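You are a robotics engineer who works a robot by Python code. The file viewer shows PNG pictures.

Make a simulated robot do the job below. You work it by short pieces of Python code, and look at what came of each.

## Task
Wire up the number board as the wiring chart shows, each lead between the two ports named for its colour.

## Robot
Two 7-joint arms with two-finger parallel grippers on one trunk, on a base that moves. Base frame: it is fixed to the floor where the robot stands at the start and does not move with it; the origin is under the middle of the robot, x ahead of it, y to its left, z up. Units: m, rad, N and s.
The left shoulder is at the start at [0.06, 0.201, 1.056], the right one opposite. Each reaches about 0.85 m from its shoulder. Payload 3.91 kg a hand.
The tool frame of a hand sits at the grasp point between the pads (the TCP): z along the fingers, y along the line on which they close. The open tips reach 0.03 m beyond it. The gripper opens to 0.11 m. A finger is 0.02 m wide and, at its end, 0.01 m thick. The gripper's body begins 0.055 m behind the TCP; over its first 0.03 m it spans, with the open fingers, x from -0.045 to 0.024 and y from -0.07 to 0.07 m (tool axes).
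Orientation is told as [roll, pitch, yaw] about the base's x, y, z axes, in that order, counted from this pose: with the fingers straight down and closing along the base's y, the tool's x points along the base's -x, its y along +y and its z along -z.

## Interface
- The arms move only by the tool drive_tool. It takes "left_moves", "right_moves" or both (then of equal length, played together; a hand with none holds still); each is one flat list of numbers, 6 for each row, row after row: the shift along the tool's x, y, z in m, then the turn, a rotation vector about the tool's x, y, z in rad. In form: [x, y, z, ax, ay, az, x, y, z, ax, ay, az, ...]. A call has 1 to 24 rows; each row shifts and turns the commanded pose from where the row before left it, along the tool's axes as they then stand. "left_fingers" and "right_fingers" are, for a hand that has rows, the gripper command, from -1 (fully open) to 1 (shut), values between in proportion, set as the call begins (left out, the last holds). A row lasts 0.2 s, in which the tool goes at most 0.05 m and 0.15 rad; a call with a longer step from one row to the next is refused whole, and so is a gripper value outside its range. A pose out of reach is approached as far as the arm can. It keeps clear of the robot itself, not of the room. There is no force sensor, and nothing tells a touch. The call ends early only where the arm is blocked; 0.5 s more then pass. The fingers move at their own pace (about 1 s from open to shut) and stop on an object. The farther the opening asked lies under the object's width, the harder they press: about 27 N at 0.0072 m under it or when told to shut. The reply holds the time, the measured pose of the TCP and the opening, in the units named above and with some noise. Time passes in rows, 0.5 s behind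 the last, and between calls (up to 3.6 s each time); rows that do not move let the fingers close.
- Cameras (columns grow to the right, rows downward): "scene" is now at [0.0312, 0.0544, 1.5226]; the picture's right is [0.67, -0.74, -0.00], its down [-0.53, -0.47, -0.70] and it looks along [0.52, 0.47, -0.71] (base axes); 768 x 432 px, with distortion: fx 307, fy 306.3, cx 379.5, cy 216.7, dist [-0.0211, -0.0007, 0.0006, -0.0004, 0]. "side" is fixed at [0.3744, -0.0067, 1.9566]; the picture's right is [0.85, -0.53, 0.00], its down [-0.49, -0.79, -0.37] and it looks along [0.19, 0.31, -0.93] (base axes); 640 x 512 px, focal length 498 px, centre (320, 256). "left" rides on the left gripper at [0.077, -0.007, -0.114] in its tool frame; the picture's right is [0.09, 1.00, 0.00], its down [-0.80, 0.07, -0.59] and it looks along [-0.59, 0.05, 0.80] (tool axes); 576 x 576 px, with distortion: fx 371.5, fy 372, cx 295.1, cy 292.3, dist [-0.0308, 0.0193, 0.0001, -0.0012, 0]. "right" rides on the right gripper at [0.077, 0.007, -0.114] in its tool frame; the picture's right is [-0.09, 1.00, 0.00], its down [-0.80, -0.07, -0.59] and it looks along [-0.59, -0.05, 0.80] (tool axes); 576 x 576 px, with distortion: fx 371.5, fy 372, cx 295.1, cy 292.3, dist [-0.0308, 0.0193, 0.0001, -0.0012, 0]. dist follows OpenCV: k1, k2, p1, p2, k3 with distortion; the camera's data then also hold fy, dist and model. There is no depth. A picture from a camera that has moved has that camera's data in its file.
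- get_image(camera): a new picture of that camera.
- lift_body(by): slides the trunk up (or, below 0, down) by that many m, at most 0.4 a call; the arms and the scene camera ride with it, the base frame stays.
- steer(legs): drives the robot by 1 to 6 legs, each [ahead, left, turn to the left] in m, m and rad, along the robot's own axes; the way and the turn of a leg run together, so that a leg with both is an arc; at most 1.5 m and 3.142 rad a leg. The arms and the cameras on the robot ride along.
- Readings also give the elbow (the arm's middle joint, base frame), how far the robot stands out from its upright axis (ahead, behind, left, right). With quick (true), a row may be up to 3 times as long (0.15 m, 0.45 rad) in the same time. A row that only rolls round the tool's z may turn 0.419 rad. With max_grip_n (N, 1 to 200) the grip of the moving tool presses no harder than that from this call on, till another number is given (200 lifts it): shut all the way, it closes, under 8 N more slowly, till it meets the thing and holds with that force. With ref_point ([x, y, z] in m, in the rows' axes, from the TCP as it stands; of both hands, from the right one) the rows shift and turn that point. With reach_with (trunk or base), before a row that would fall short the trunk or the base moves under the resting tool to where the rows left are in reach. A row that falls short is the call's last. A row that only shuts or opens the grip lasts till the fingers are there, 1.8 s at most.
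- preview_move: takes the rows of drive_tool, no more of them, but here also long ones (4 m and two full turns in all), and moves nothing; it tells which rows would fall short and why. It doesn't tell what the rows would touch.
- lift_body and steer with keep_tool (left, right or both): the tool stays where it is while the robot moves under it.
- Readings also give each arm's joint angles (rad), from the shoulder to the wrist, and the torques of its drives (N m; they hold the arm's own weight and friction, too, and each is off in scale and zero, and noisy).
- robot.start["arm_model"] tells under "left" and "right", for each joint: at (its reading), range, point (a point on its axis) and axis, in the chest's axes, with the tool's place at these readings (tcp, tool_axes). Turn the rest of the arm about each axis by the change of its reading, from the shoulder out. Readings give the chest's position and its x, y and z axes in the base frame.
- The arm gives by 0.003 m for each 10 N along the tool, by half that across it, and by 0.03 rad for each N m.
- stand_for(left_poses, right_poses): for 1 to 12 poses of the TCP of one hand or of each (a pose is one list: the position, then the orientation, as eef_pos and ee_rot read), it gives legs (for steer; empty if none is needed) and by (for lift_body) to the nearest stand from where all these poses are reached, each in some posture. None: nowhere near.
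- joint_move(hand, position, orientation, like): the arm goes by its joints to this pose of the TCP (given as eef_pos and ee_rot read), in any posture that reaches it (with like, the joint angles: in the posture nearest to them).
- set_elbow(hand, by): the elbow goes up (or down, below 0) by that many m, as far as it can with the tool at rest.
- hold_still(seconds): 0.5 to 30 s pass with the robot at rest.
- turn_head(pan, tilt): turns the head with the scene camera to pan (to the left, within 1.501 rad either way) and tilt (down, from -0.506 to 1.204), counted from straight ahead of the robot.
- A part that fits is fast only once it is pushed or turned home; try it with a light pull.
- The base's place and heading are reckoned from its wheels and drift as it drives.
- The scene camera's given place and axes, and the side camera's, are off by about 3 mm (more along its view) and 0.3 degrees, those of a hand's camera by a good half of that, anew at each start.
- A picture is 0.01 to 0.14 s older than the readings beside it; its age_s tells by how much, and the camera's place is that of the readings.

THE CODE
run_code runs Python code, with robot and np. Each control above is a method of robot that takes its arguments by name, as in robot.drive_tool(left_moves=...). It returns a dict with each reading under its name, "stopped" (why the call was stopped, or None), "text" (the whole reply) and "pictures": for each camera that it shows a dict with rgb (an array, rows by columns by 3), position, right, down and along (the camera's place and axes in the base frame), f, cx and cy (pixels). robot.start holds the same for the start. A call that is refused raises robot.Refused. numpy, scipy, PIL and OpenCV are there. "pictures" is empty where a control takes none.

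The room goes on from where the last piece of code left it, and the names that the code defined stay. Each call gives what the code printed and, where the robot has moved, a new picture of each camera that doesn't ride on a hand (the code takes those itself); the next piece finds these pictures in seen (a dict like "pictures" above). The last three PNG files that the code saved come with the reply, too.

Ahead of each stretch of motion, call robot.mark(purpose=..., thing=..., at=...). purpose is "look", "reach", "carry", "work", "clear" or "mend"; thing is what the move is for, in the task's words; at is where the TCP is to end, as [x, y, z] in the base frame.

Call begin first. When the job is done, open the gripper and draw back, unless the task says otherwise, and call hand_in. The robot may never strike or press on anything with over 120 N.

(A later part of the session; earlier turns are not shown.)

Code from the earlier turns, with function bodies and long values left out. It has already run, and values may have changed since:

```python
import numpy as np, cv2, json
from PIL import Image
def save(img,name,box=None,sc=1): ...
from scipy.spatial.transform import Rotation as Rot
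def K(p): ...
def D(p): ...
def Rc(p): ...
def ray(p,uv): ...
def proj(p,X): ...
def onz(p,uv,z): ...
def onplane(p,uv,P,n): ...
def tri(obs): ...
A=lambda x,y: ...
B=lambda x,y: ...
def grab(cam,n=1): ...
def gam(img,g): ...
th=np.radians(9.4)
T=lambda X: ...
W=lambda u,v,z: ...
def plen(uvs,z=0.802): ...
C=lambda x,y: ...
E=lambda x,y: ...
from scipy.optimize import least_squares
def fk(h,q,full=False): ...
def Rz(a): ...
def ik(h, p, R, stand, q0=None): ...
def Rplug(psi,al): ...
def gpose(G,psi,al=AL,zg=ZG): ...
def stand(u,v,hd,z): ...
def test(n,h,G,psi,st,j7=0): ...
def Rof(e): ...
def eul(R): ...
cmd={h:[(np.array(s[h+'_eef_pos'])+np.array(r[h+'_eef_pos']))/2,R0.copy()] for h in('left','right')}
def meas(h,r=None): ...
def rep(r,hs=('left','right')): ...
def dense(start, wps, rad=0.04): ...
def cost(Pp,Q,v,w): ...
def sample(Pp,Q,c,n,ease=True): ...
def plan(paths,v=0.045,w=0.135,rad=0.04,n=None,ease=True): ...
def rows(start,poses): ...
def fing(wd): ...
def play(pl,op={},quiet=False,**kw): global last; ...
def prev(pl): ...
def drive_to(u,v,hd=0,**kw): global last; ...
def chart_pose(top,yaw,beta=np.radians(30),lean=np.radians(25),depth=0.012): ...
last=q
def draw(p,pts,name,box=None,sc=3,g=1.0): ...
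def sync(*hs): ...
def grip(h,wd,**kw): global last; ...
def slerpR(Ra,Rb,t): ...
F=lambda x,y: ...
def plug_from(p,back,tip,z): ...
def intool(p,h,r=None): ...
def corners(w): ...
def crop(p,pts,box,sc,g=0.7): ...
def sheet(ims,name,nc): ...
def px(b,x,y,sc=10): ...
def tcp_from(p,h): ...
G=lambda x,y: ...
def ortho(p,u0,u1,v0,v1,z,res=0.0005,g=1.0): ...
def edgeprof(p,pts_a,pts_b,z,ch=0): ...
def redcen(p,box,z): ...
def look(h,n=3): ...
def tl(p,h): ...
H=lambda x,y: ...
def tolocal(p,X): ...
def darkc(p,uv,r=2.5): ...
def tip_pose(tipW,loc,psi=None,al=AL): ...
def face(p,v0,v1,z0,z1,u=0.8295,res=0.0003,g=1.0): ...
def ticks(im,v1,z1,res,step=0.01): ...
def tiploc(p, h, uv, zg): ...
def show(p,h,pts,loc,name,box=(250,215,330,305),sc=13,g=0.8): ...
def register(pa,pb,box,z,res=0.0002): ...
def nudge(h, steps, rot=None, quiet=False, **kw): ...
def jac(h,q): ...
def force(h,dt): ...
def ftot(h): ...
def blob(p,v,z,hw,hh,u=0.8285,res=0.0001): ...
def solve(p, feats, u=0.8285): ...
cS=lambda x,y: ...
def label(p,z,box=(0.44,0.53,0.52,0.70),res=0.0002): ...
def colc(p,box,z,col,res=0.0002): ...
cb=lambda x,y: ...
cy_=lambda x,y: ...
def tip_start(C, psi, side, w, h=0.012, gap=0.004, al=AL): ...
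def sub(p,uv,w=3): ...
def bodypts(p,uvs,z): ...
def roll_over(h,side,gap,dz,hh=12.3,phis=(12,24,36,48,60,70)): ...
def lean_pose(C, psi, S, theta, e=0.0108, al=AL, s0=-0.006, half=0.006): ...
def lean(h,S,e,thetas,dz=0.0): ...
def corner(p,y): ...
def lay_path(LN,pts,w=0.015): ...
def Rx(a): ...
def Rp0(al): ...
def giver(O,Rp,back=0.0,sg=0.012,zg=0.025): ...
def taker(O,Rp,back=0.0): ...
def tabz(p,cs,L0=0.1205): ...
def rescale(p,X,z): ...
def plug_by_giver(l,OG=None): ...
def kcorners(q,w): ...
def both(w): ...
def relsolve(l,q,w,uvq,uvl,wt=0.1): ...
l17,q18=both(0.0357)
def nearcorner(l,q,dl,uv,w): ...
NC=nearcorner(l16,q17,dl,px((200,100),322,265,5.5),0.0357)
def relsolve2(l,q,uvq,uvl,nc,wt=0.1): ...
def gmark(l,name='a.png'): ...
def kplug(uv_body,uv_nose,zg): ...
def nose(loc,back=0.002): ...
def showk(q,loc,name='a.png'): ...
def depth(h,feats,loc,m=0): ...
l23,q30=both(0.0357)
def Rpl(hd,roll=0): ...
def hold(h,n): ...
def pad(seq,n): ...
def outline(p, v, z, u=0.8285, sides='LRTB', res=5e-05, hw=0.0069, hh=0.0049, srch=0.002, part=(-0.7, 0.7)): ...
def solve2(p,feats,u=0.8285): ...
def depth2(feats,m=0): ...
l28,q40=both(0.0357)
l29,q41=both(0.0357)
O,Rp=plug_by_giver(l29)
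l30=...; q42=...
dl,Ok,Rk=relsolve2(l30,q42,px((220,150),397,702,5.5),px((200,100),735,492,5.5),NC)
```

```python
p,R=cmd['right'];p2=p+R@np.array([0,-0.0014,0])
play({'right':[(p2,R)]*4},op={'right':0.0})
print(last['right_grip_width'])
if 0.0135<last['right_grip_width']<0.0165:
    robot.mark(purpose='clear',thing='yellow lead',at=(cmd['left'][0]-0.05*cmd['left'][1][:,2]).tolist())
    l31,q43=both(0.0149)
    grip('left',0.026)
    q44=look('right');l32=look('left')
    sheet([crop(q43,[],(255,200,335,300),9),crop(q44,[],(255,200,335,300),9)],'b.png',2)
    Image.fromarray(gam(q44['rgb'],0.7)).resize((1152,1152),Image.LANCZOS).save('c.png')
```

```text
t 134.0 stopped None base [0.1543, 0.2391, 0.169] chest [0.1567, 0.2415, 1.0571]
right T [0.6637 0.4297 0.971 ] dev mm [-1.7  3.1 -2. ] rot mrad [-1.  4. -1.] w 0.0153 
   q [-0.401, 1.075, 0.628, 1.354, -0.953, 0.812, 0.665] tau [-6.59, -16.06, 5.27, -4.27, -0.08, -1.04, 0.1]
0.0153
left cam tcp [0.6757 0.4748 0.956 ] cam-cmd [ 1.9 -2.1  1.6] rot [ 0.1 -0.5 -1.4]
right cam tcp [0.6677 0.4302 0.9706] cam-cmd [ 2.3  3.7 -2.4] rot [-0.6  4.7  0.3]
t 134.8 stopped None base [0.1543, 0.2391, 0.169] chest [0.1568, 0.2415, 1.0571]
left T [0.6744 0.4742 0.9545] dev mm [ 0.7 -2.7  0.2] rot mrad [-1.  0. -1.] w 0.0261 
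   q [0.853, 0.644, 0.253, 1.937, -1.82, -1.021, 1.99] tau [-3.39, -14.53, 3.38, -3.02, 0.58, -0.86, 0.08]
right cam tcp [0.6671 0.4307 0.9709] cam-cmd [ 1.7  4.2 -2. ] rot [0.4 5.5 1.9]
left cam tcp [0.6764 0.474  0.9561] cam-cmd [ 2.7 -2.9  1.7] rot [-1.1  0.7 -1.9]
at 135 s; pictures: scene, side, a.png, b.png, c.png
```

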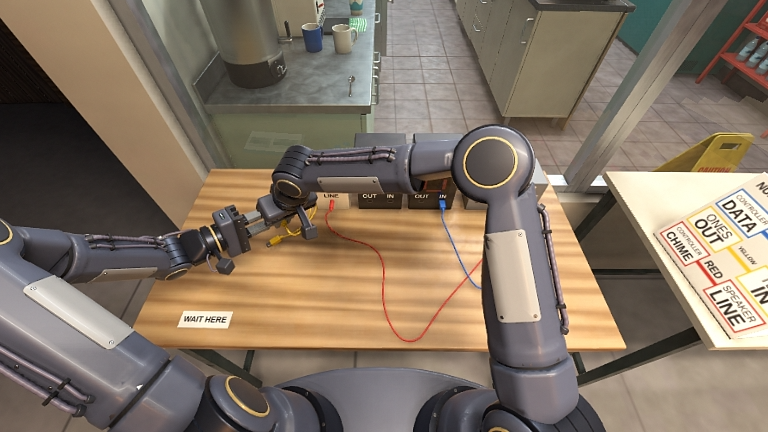

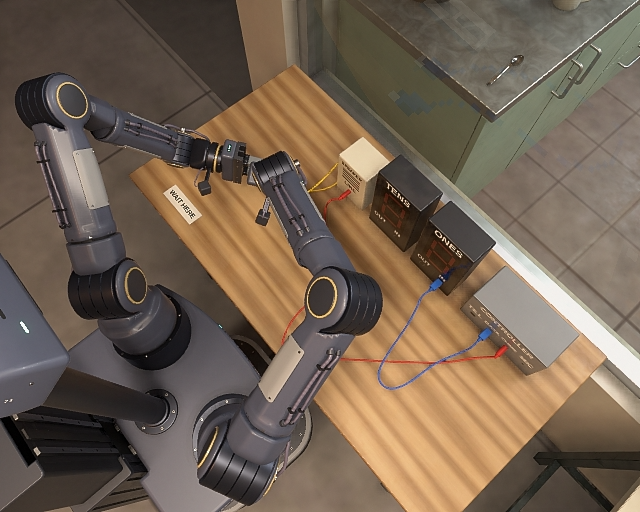

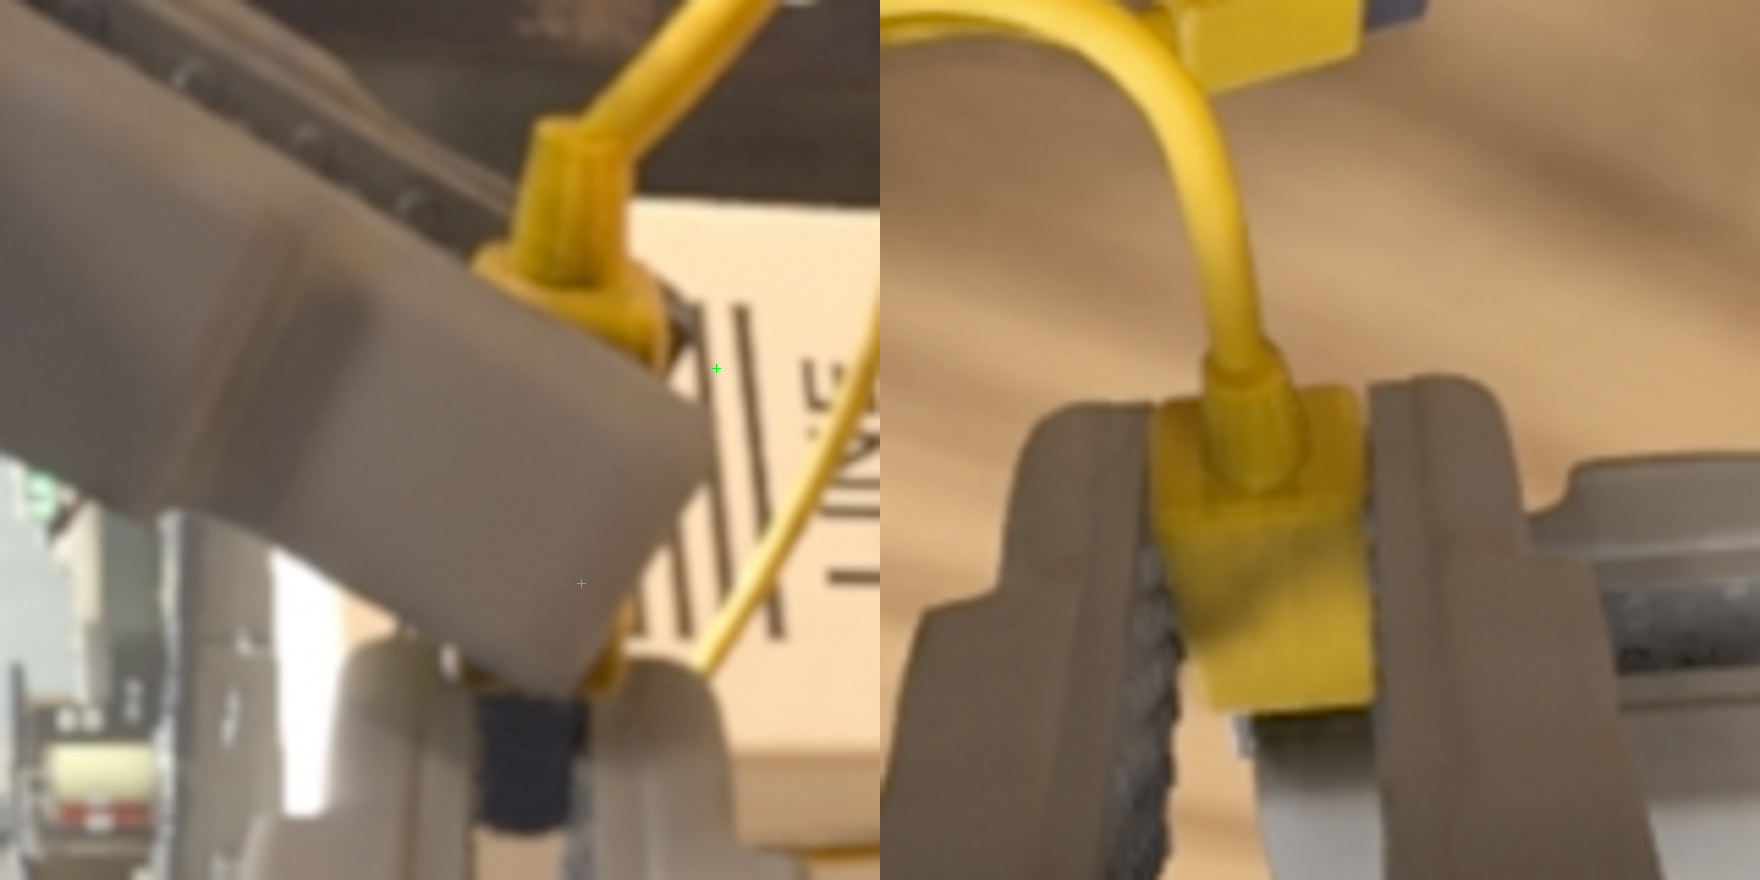

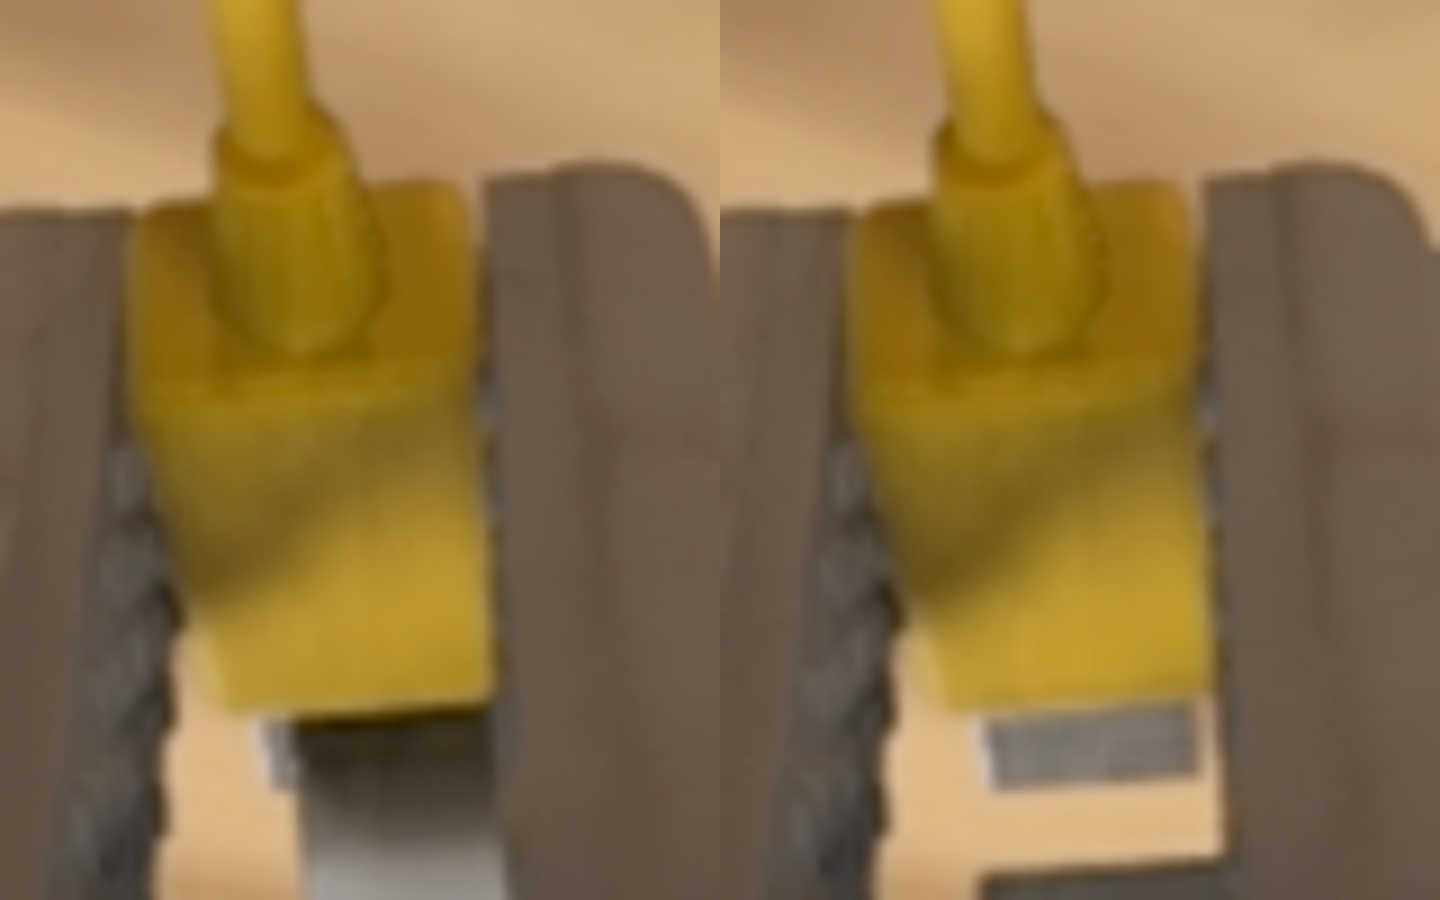

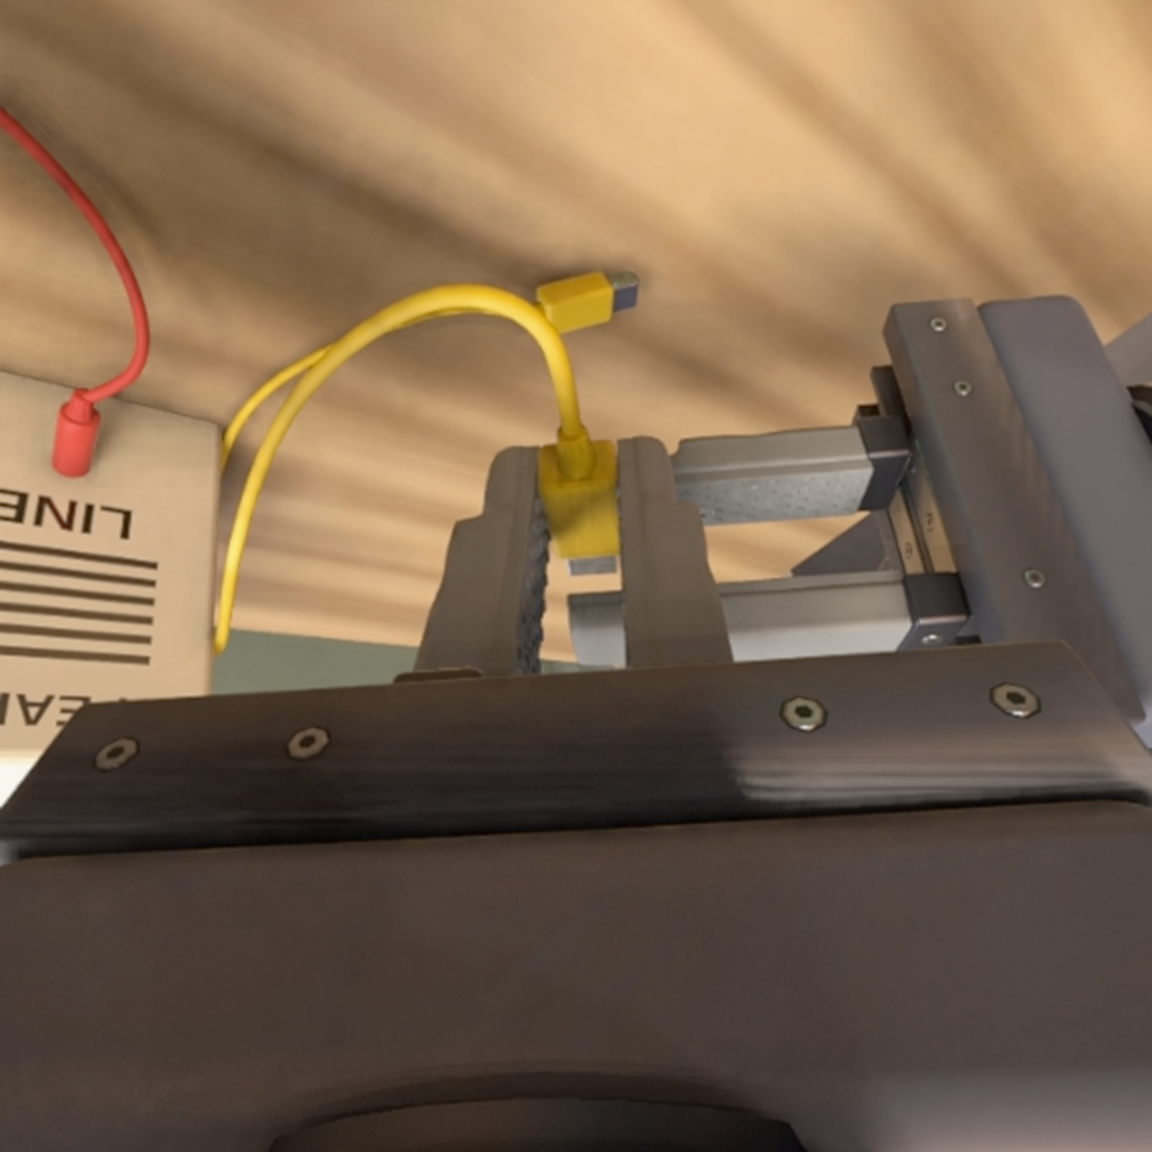

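```python
dl,Ok,Rk=relsolve2(l30,q42,px((220,150),397,702,5.5),px((200,100),735,492,5.5),NC)
zgY=0.0238
locK=kplug(px((255,200),360,705,9),px((255,200),374,781,9),zgY);print(locK)
showk(q44,locK,'c.png')
sheet([Image.fromarray(ortho(p,0.67,0.78,0.47,0.58,0.8155,0.00014,0.7)) for p in (q40,q44)],'a.png',2)
sd=grab('side',3);s=grab('scene',3)
sheet([Image.fromarray(ortho(p,0.55,1.0,0.25,0.70,0.81,0.0006,0.9)) for p in (sd,s)],'b.png',2)
```

```text
offset [-2.7441 -2.0881  1.5569] res [ 0.   0.1 -0.2 -0.3  0.2 -0.1  0.1] O in K [-0.0144 -0.0011  0.0305] zg 0.023815341657290153 s 0.015839571212078886 axis err mrad [-1.1932 -0.7895 -2.569 ]
body front [-0.0146  0.0002  0.0306] 0.016081180454027958 nose top end [-0.0243  0.0001  0.0352] 0.026862981673204462
[-0.0267  0.0001  0.0363]
at 135 s; pictures: c.png, a.png, b.png
```

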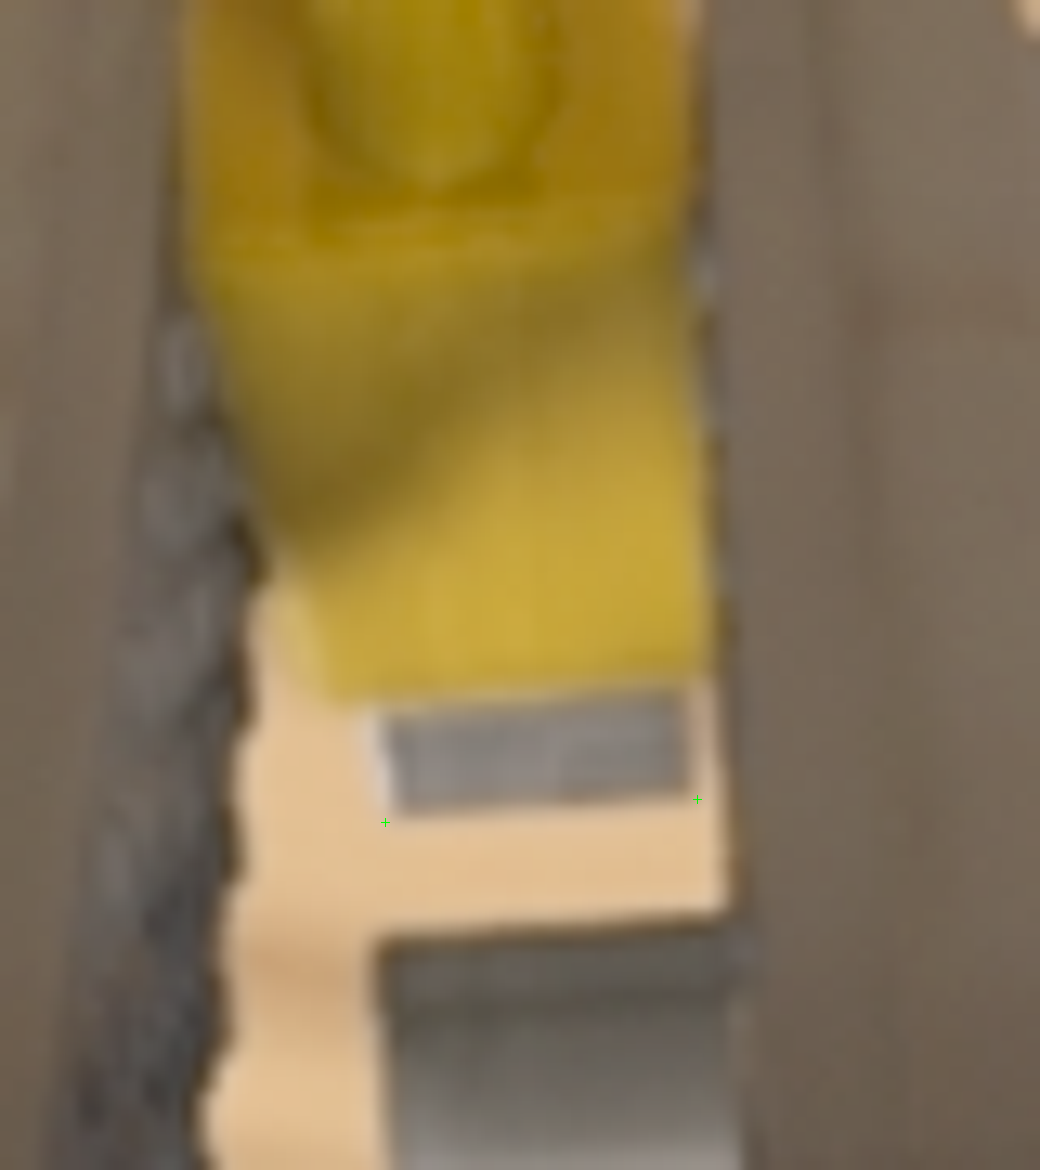

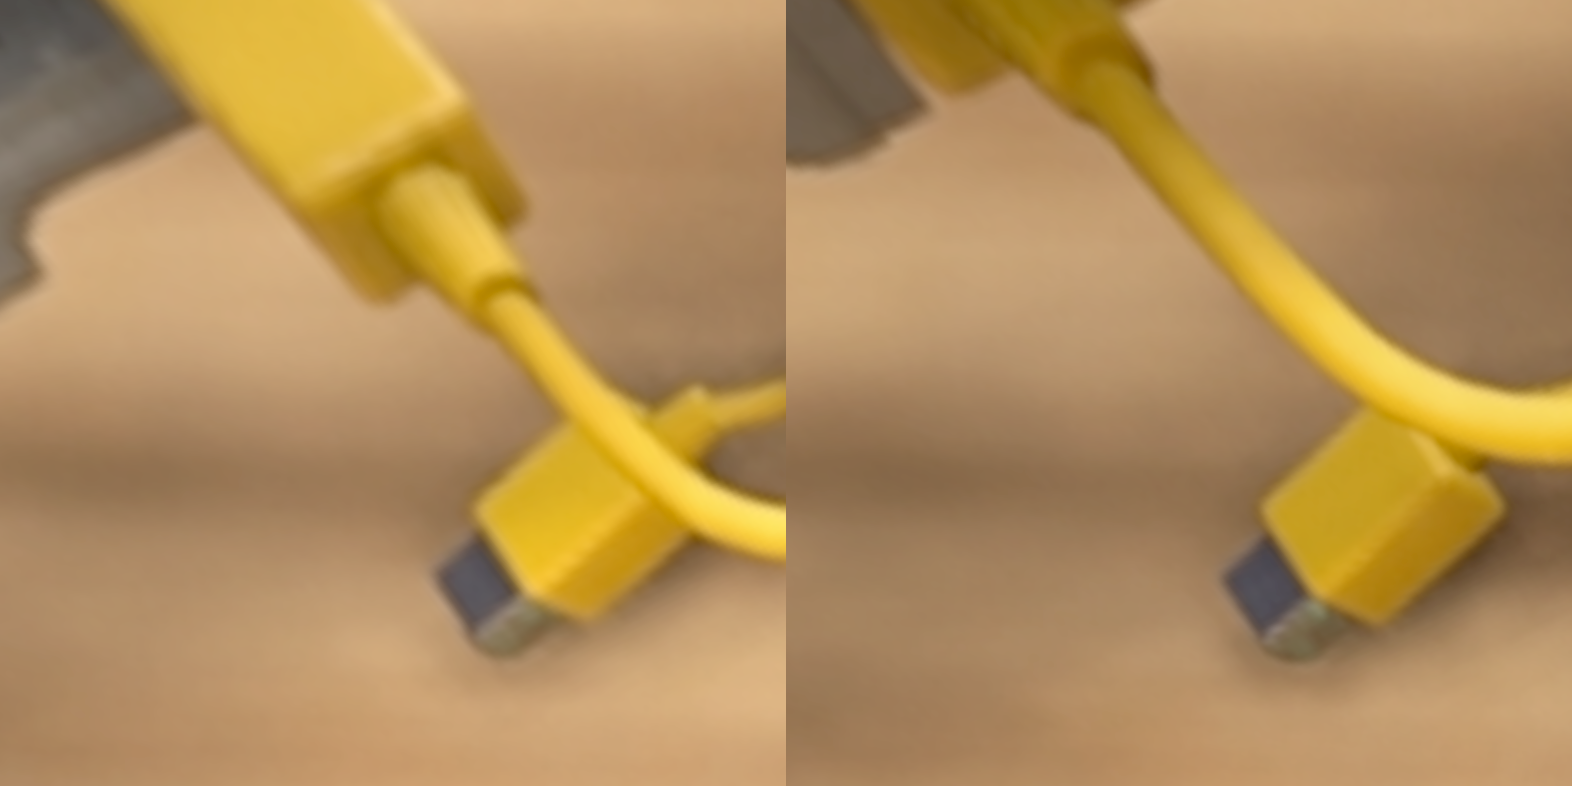

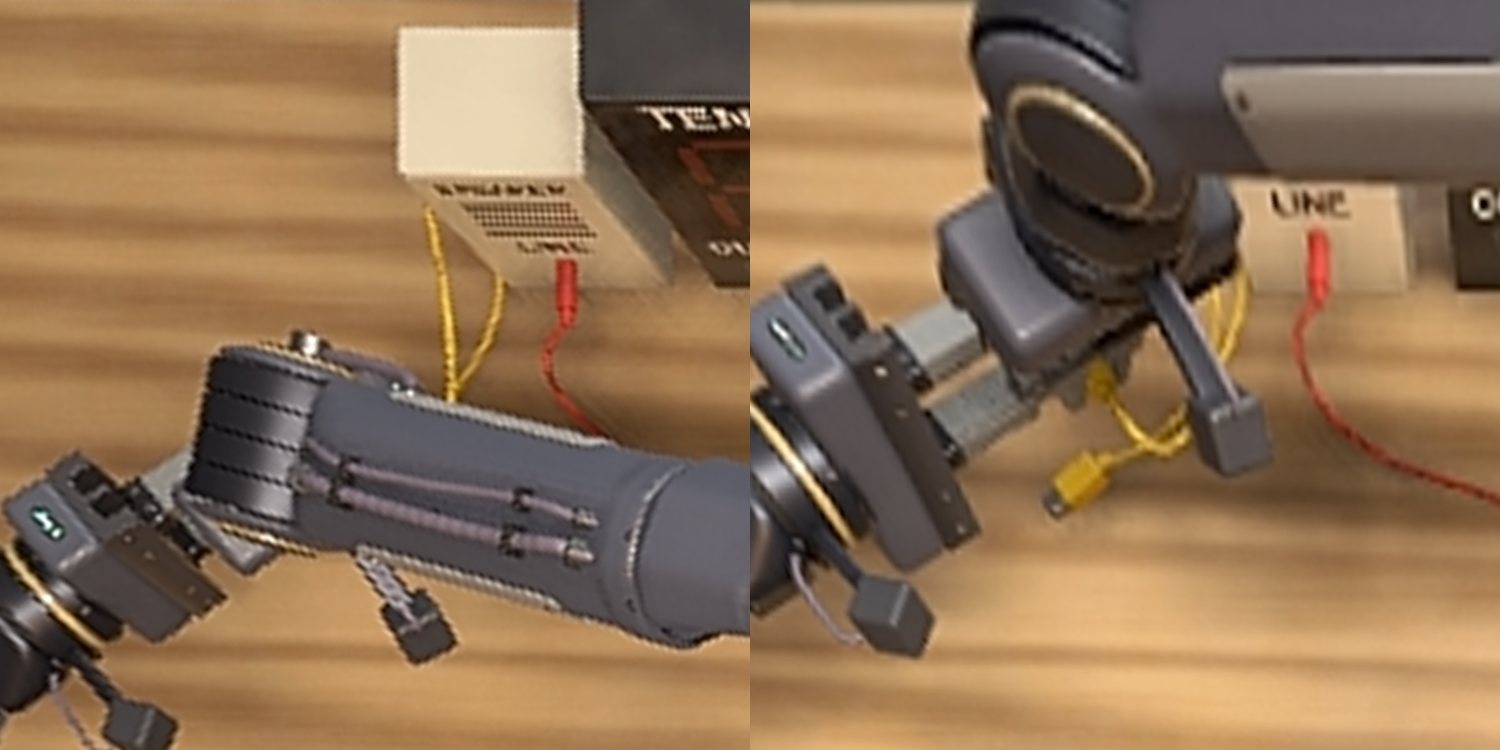

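```python
Pc=W(0.705,0.503,0.81)
ims=[];boxes={}
for nm,p in (('q40',q40),('q41',q41),('q44',q44),('l32',l32)):
    c=proj(p,Pc[None])[0];hs=32 if nm[0]=='q' else 48
    b=(int(c[0])-hs,int(c[1])-hs,int(c[0])+hs,int(c[1])+hs);boxes[nm]=(b,768/(2*hs));print(nm,b,T(p['position']))
    ims.append(crop(p,[],b,768/(2*hs),1.0))
sheet(ims,'a.png',2)
```

```text
q40 (262, 91, 326, 155) [0.5569 0.3197 1.117 ]
q41 (264, 107, 328, 171) [0.5659 0.3355 1.0683]
q44 (263, 114, 327, 178) [0.5775 0.35   1.0436]
l32 (519, 291, 615, 387) [0.5446 0.5106 0.9822]
at 135 s; pictures: a.png
```

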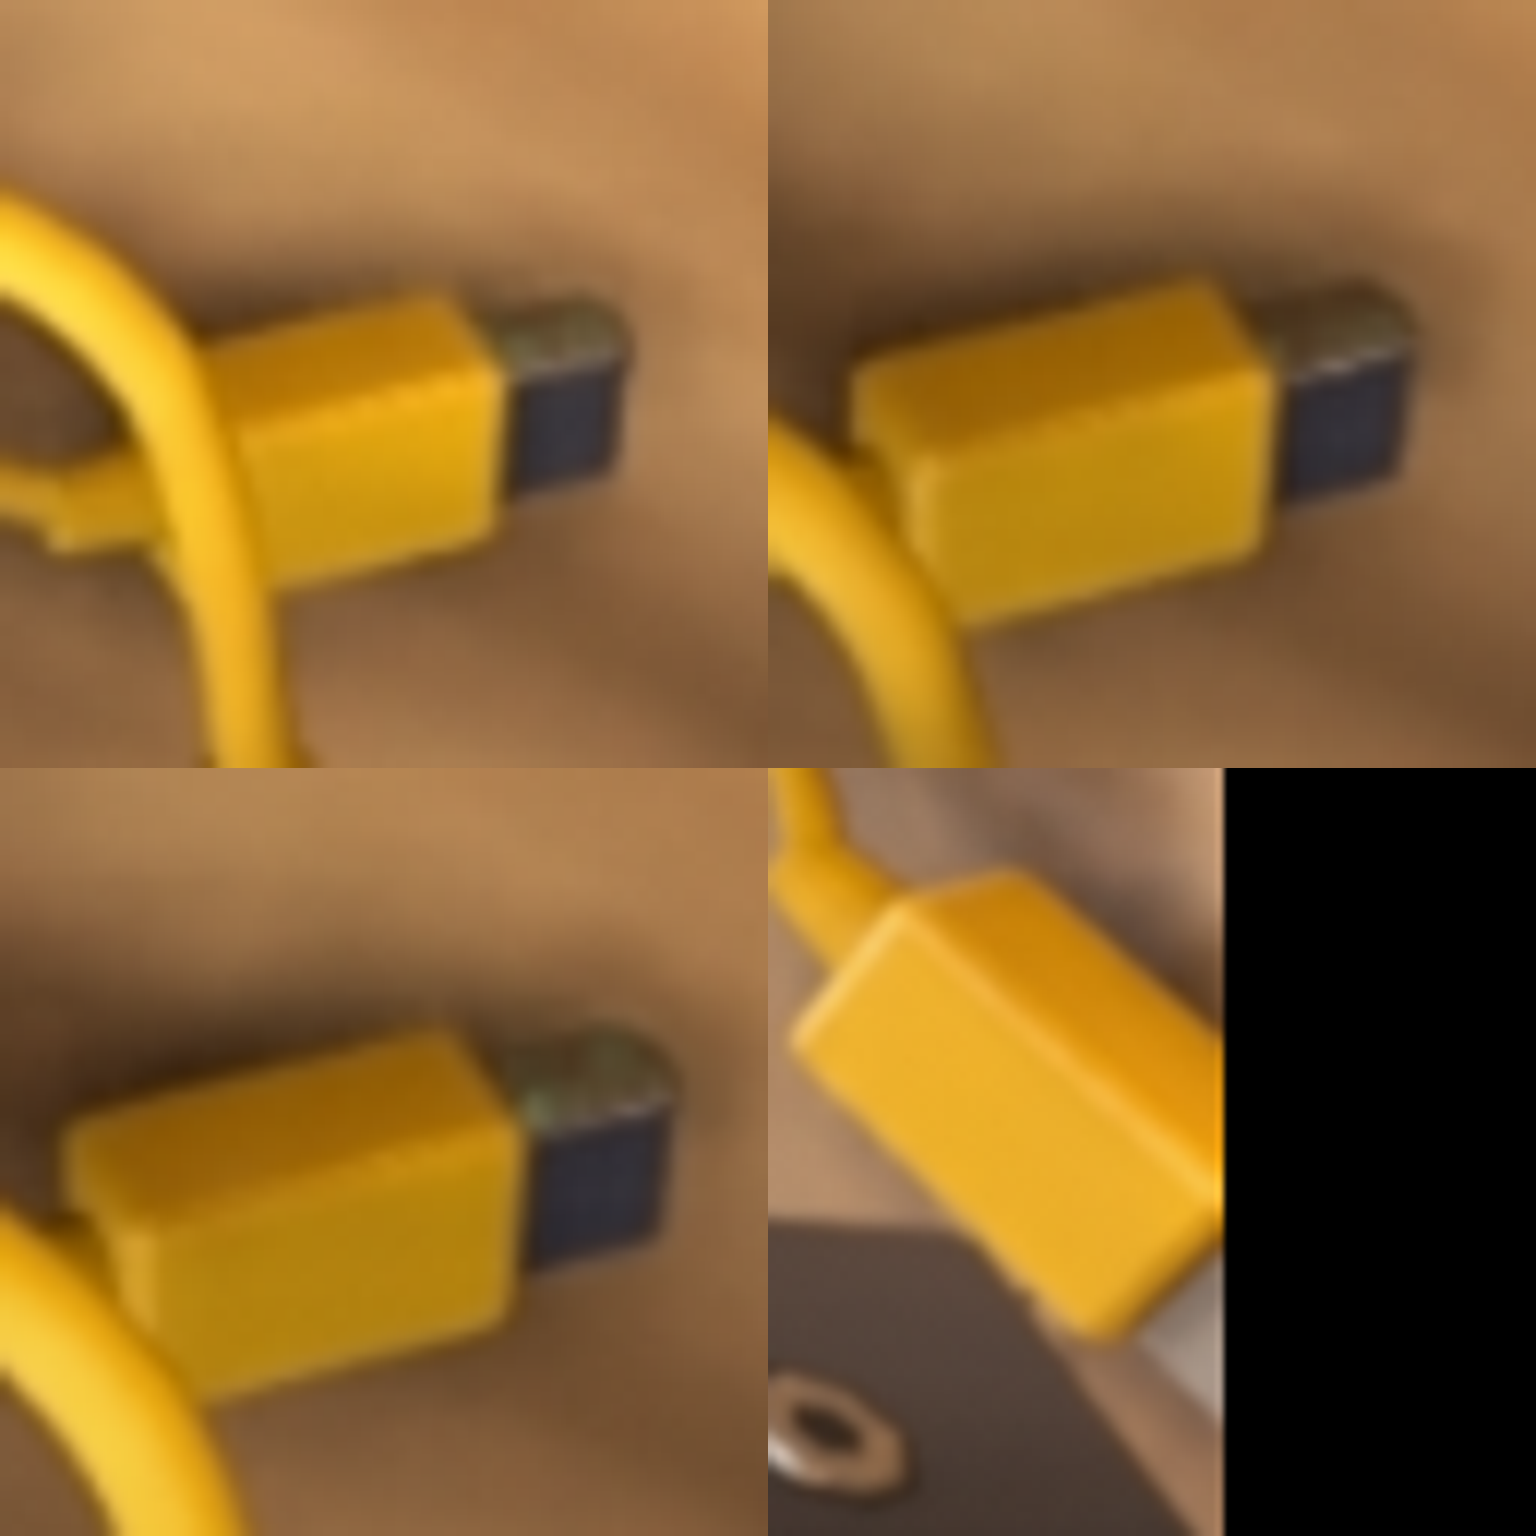

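```python
obs=[(q44,boxes['q44'],dict(A=(62,365),B=(450,254),C=(527,365),D=(140,468),E=(508,557))),
     (q41,boxes['q41'],dict(A=(82,370),B=(440,275),C=(509,372),D=(157,468),E=(494,555))),
     (l32,boxes['l32'],dict(A=(252,94),D=(137,137),F=(19,272),E=(332,577),C=(462,447)))]
def boxfit(obs,wy,hz,x0=None):
    L=0.0257;y=wy/2-0.0002;z=hz/2-0.0002
    M=dict(A=(-L,y,-z),B=(-0.0003,y,-z),C=(-0.0003,y,z),D=(-L,y,z),E=(-0.0003,-y,z),F=(-L,-y,z))
    def f(x):
        R=Rz(th+x[3])@Rot.from_euler('y',x[4]).as_matrix()@Rx(x[5]);O=W(*x[:3]);r=[]
        for i,(p,(b,sc),d) in enumerate(obs):
            off=x[6+3*i:9+3*i]*1e-3
            for k,uv in d.items(): r+=list(proj(p,(O+off+R@np.array(M[k]))[None])[0]-px(b[:2],uv[0],uv[1],sc))
            r+=list(off*1e3*0.25)
        return r
    o=least_squares(f,np.r_[0.70,0.51,0.808,2.3,0,0,np.zeros(3*len(obs))],x_scale=np.r_[[1e-3]*3,[.02]*3,np.ones(3*len(obs))])
    print(wy,hz,'cost',round(o.cost,2),o.x[:3].round(4),np.degrees(o.x[3:6]).round(1),o.x[6:].round(1));return o.x
boxfit(obs,0.016,0.012);boxfit(obs,0.012,0.016)
```

```text
0.016 0.012 cost 10.71 [0.7012 0.507  0.8132] [122.5  13.5   3.2] [ 0.1 -0.9  0.9  0.7 -1.4  1.1 -0.8  2.3 -2.1]
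0.012 0.016 cost 21.72 [0.6993 0.5069 0.8147] [122.   12.9  -8.6] [ 1.4 -0.8 -0.5  1.9 -1.6 -0.1 -3.3  2.4  0.6]
at 135 s; pictures: none, as the robot has not moved
```

```python
pL,RL=cmd['left']
wl=[(pL-0.055*RL[:,2],RL),giver(W(0.665,0.52,0.935),Rpl(80,-42)),giver(W(0.695,0.50,0.808),Rpl(115),0.07)]
plL=plan({'left':wl},w=0.135,rad=0.02)['left']
side=taker(W(0.62,0.32,0.93),Rpl(25,-87))
plR=hold('right',3)+plan({'right':[side]},v=0.03)['right']
n=max(len(plL),len(plR));print(len(plL),len(plR))
pl={'left':pad(plL,n),'right':pad(plR,n)}
o=prev(pl)
if 'every row' in o['text']:
    robot.mark(purpose='reach',thing='yellow lead',at=giver(W(0.695,0.50,0.808),Rpl(115))[0].tolist())
    play(pl)
    l33=look('left');q45=look('right')
    Image.fromarray(gam(l33['rgb'],0.9)).resize((1152,1152),Image.LANCZOS).save('a.png')
    Image.fromarray(gam(q45['rgb'],0.7)).resize((1152,1152),Image.LANCZOS).save('b.png')
```

```text
17 9
17 rows: every row is in reach
t 139.3 stopped None base [0.1543, 0.2391, 0.169] chest [0.1567, 0.2413, 1.0575]
left T [0.6902 0.5076 0.9042] dev mm [ 0.2 -3.3  1.2] rot mrad [ 3.  1. -2.] w 0.0261 
   q [0.606, 0.723, 0.667, 1.614, -0.899, 1.1, 2.426] tau [-4.33, -15.42, 4.57, -4.6, 0.05, 0.02, -0.03]
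right T [0.5955 0.3111 0.95  ] dev mm [-0.7  3.5 -2. ] rot mrad [0. 6. 1.] w 0.0153 
   q [-0.48, 0.749, 0.386, 1.906, -1.152, 0.646, 1.25] tau [-4.2, -12.19, 3.11, -4.54, -0.25, -0.24, 0.05]
left cam tcp [0.691  0.5073 0.9044] cam-cmd [ 1.1 -3.6  1.4] rot [-1.   1.2  0.2]
right cam tcp [0.5996 0.3111 0.9493] cam-cmd [ 3.4  3.4 -2.7] rot [ 0.6  3.6 -0.8]
at 139 s; pictures: scene, side, a.png, b.png
```

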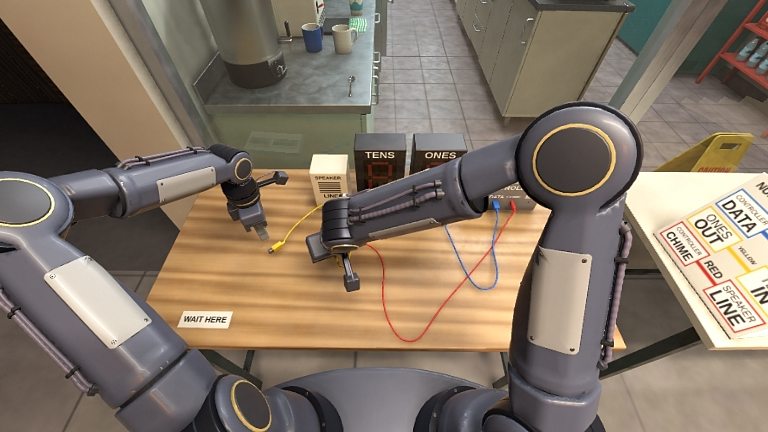

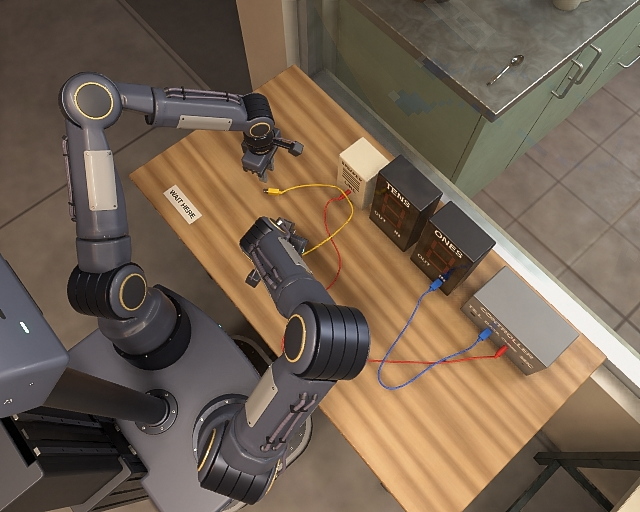

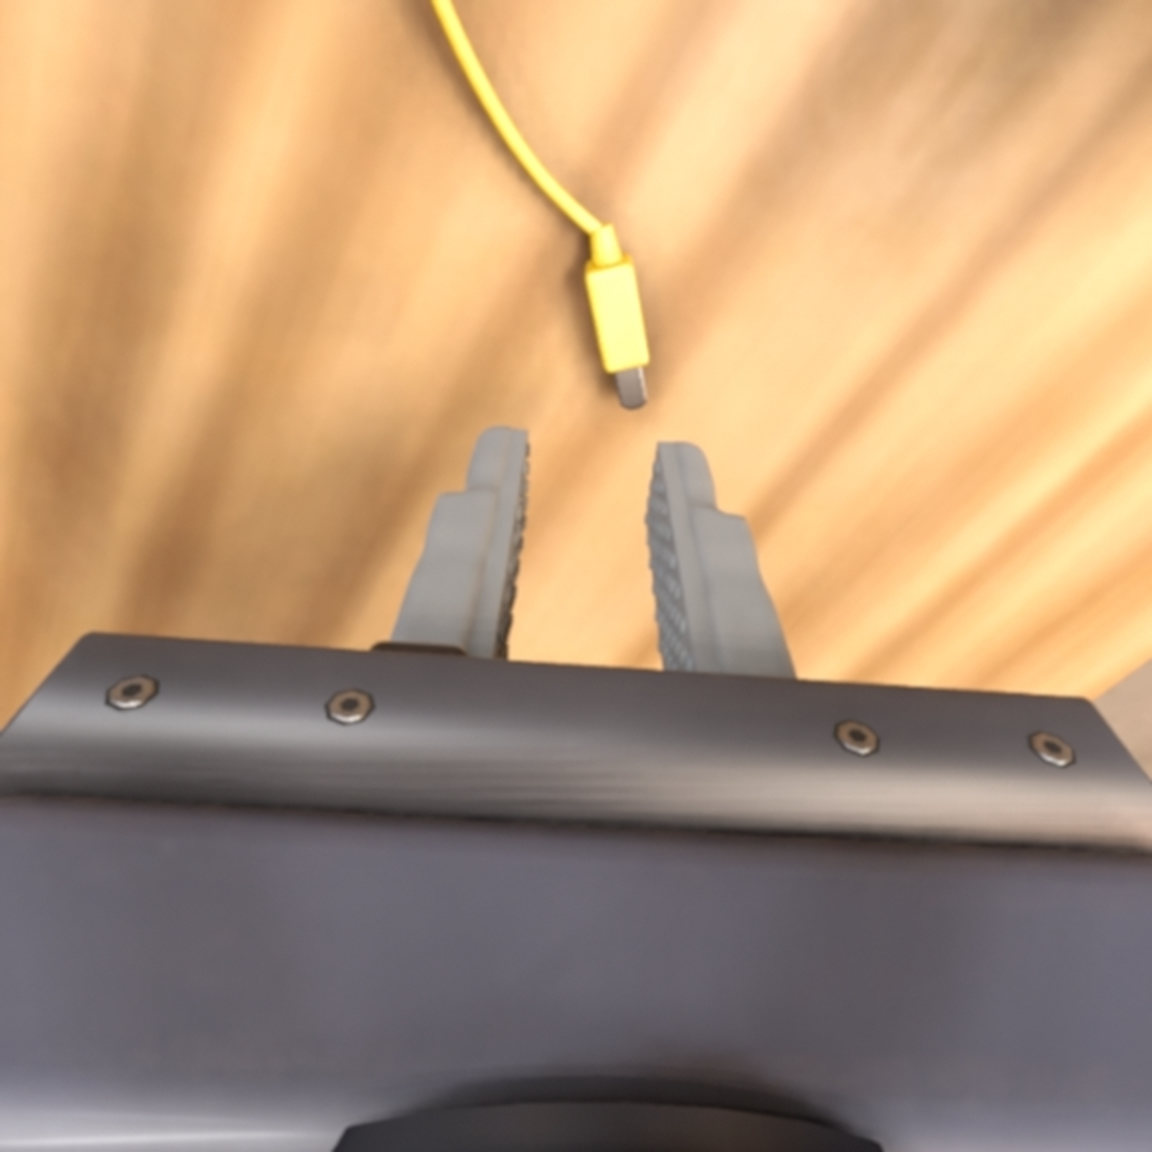

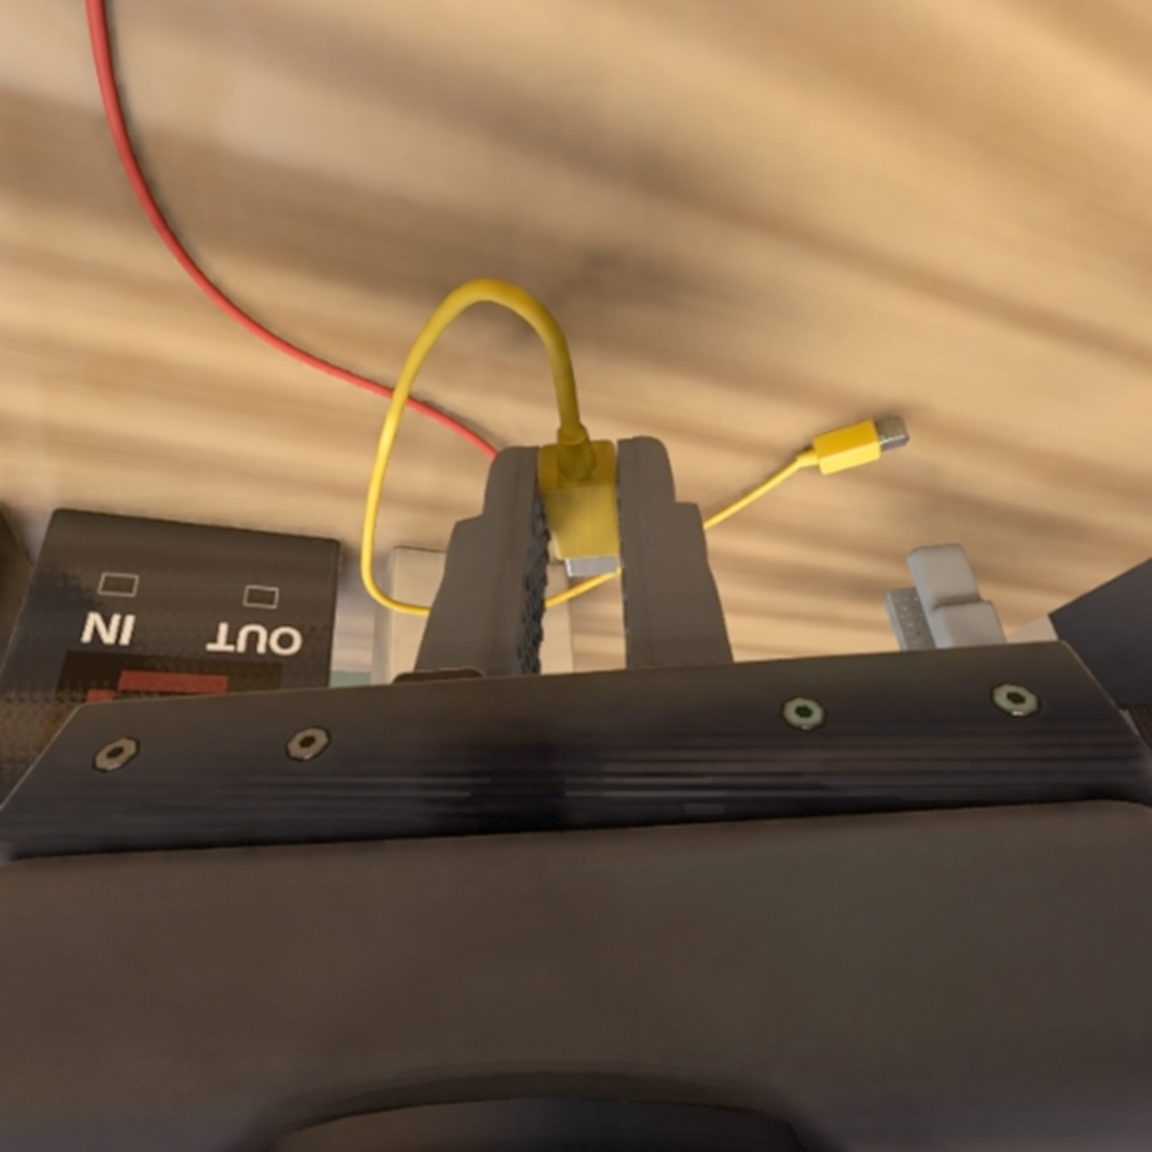

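```python
ims=[];boxes={}
for nm,p,c,hs in (('l33',l33,(308,158),54),('q45',q45,(426,222),32)):
    b=(int(c[0])-hs,int(c[1])-hs,int(c[0])+hs,int(c[1])+hs);boxes[nm]=(b,864/(2*hs));print(nm,b,T(p['position']))
    ims.append(crop(p,[],b,864/(2*hs),1.6 if nm[0]=='l' else 1.0))
sheet(ims,'a.png',2)
Image.fromarray(ortho(l33,0.66,0.75,0.45,0.54,0.8155,0.0001,1.3)).save('b.png')
```

```text
l33 (254, 104, 362, 212) [0.7296 0.4396 1.0199]
q45 (394, 190, 458, 254) [0.4883 0.2646 1.0219]
at 139 s; pictures: a.png, b.png
```

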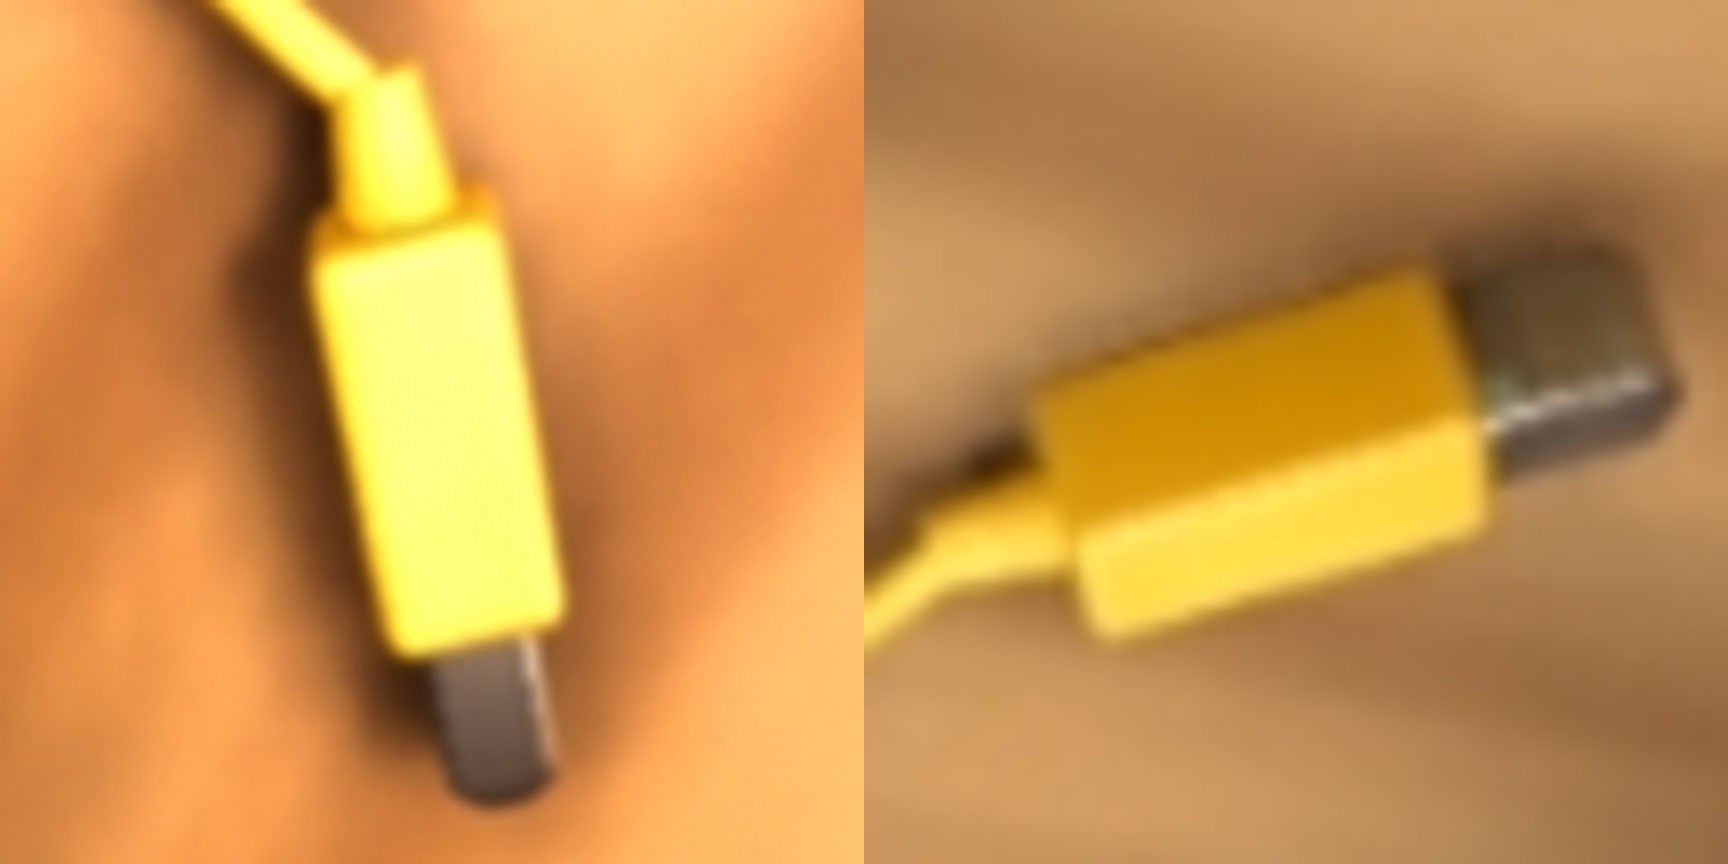

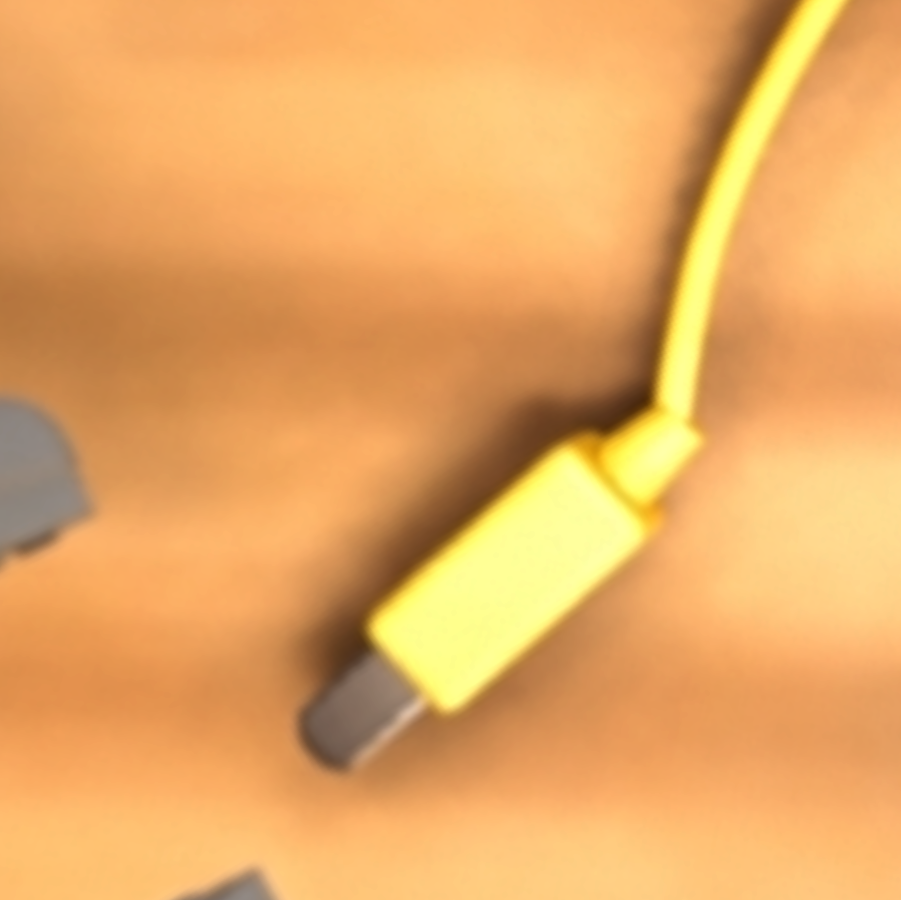

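```python
obs=[(l33,boxes['l33'],dict(D=(497,222),F=(312,265),C=(568,620),E=(395,662),A=(490,182))),
     (q45,boxes['q45'],dict(A=(162,395),B=(568,257),C=(618,415),D=(212,530),E=(628,528),F=(232,646)))]
xf=boxfit(obs,0.012,0.016);boxfit(obs,0.016,0.012)
```

```text
0.012 0.016 cost 7.65 [0.6824 0.4954 0.8163] [132.3  -1.4  -1.6] [ 2.3  1.8  1.9 -2.3 -1.8 -1.9]
0.016 0.012 cost 29.61 [0.6824 0.4972 0.8126] [133.3  -1.4  -2.8] [ 0.9  1.9 -1.6 -0.9 -1.9  1.6]
at 139 s; pictures: none, as the robot has not moved
```

```python
y2=W(0.6828,0.4995,0.808);Rb=Rpl(132.6)
cmd['left']=[l33['tcp'],l33['R']]
robot.mark(purpose='reach',thing='yellow lead',at=giver(y2,Rb,sg=0.0125)[0].tolist())
play(plan({'left':[giver(y2,Rb,0.03,sg=0.0125),giver(y2,Rb,0.005,sg=0.0125)]},v=0.015,w=0.1,rad=0.015))
l34=look('left');gmark(l34)
Image.fromarray(ortho(l34,0.66,0.75,0.45,0.54,0.8155,0.0001,1.0)).save('b.png')
```

```text
t 141.1 stopped None base [0.1543, 0.2391, 0.169] chest [0.1584, 0.2422, 1.06]
left T [0.6734 0.5134 0.8373] dev mm [-0.9  4.7 -0.7] rot mrad [1. 1. 1.] w 0.0261 
   q [0.613, 0.803, 0.55, 1.689, -0.983, 0.923, 2.782] tau [-4.47, -16.0, 4.43, -3.68, 0.16, 0.1, 0.01]
left cam tcp [0.6738 0.5152 0.8366] cam-cmd [-0.6  6.5 -1.4] rot [-3.5 -0.2 -0. ]
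at 141 s; pictures: scene, side, a.png, b.png
```

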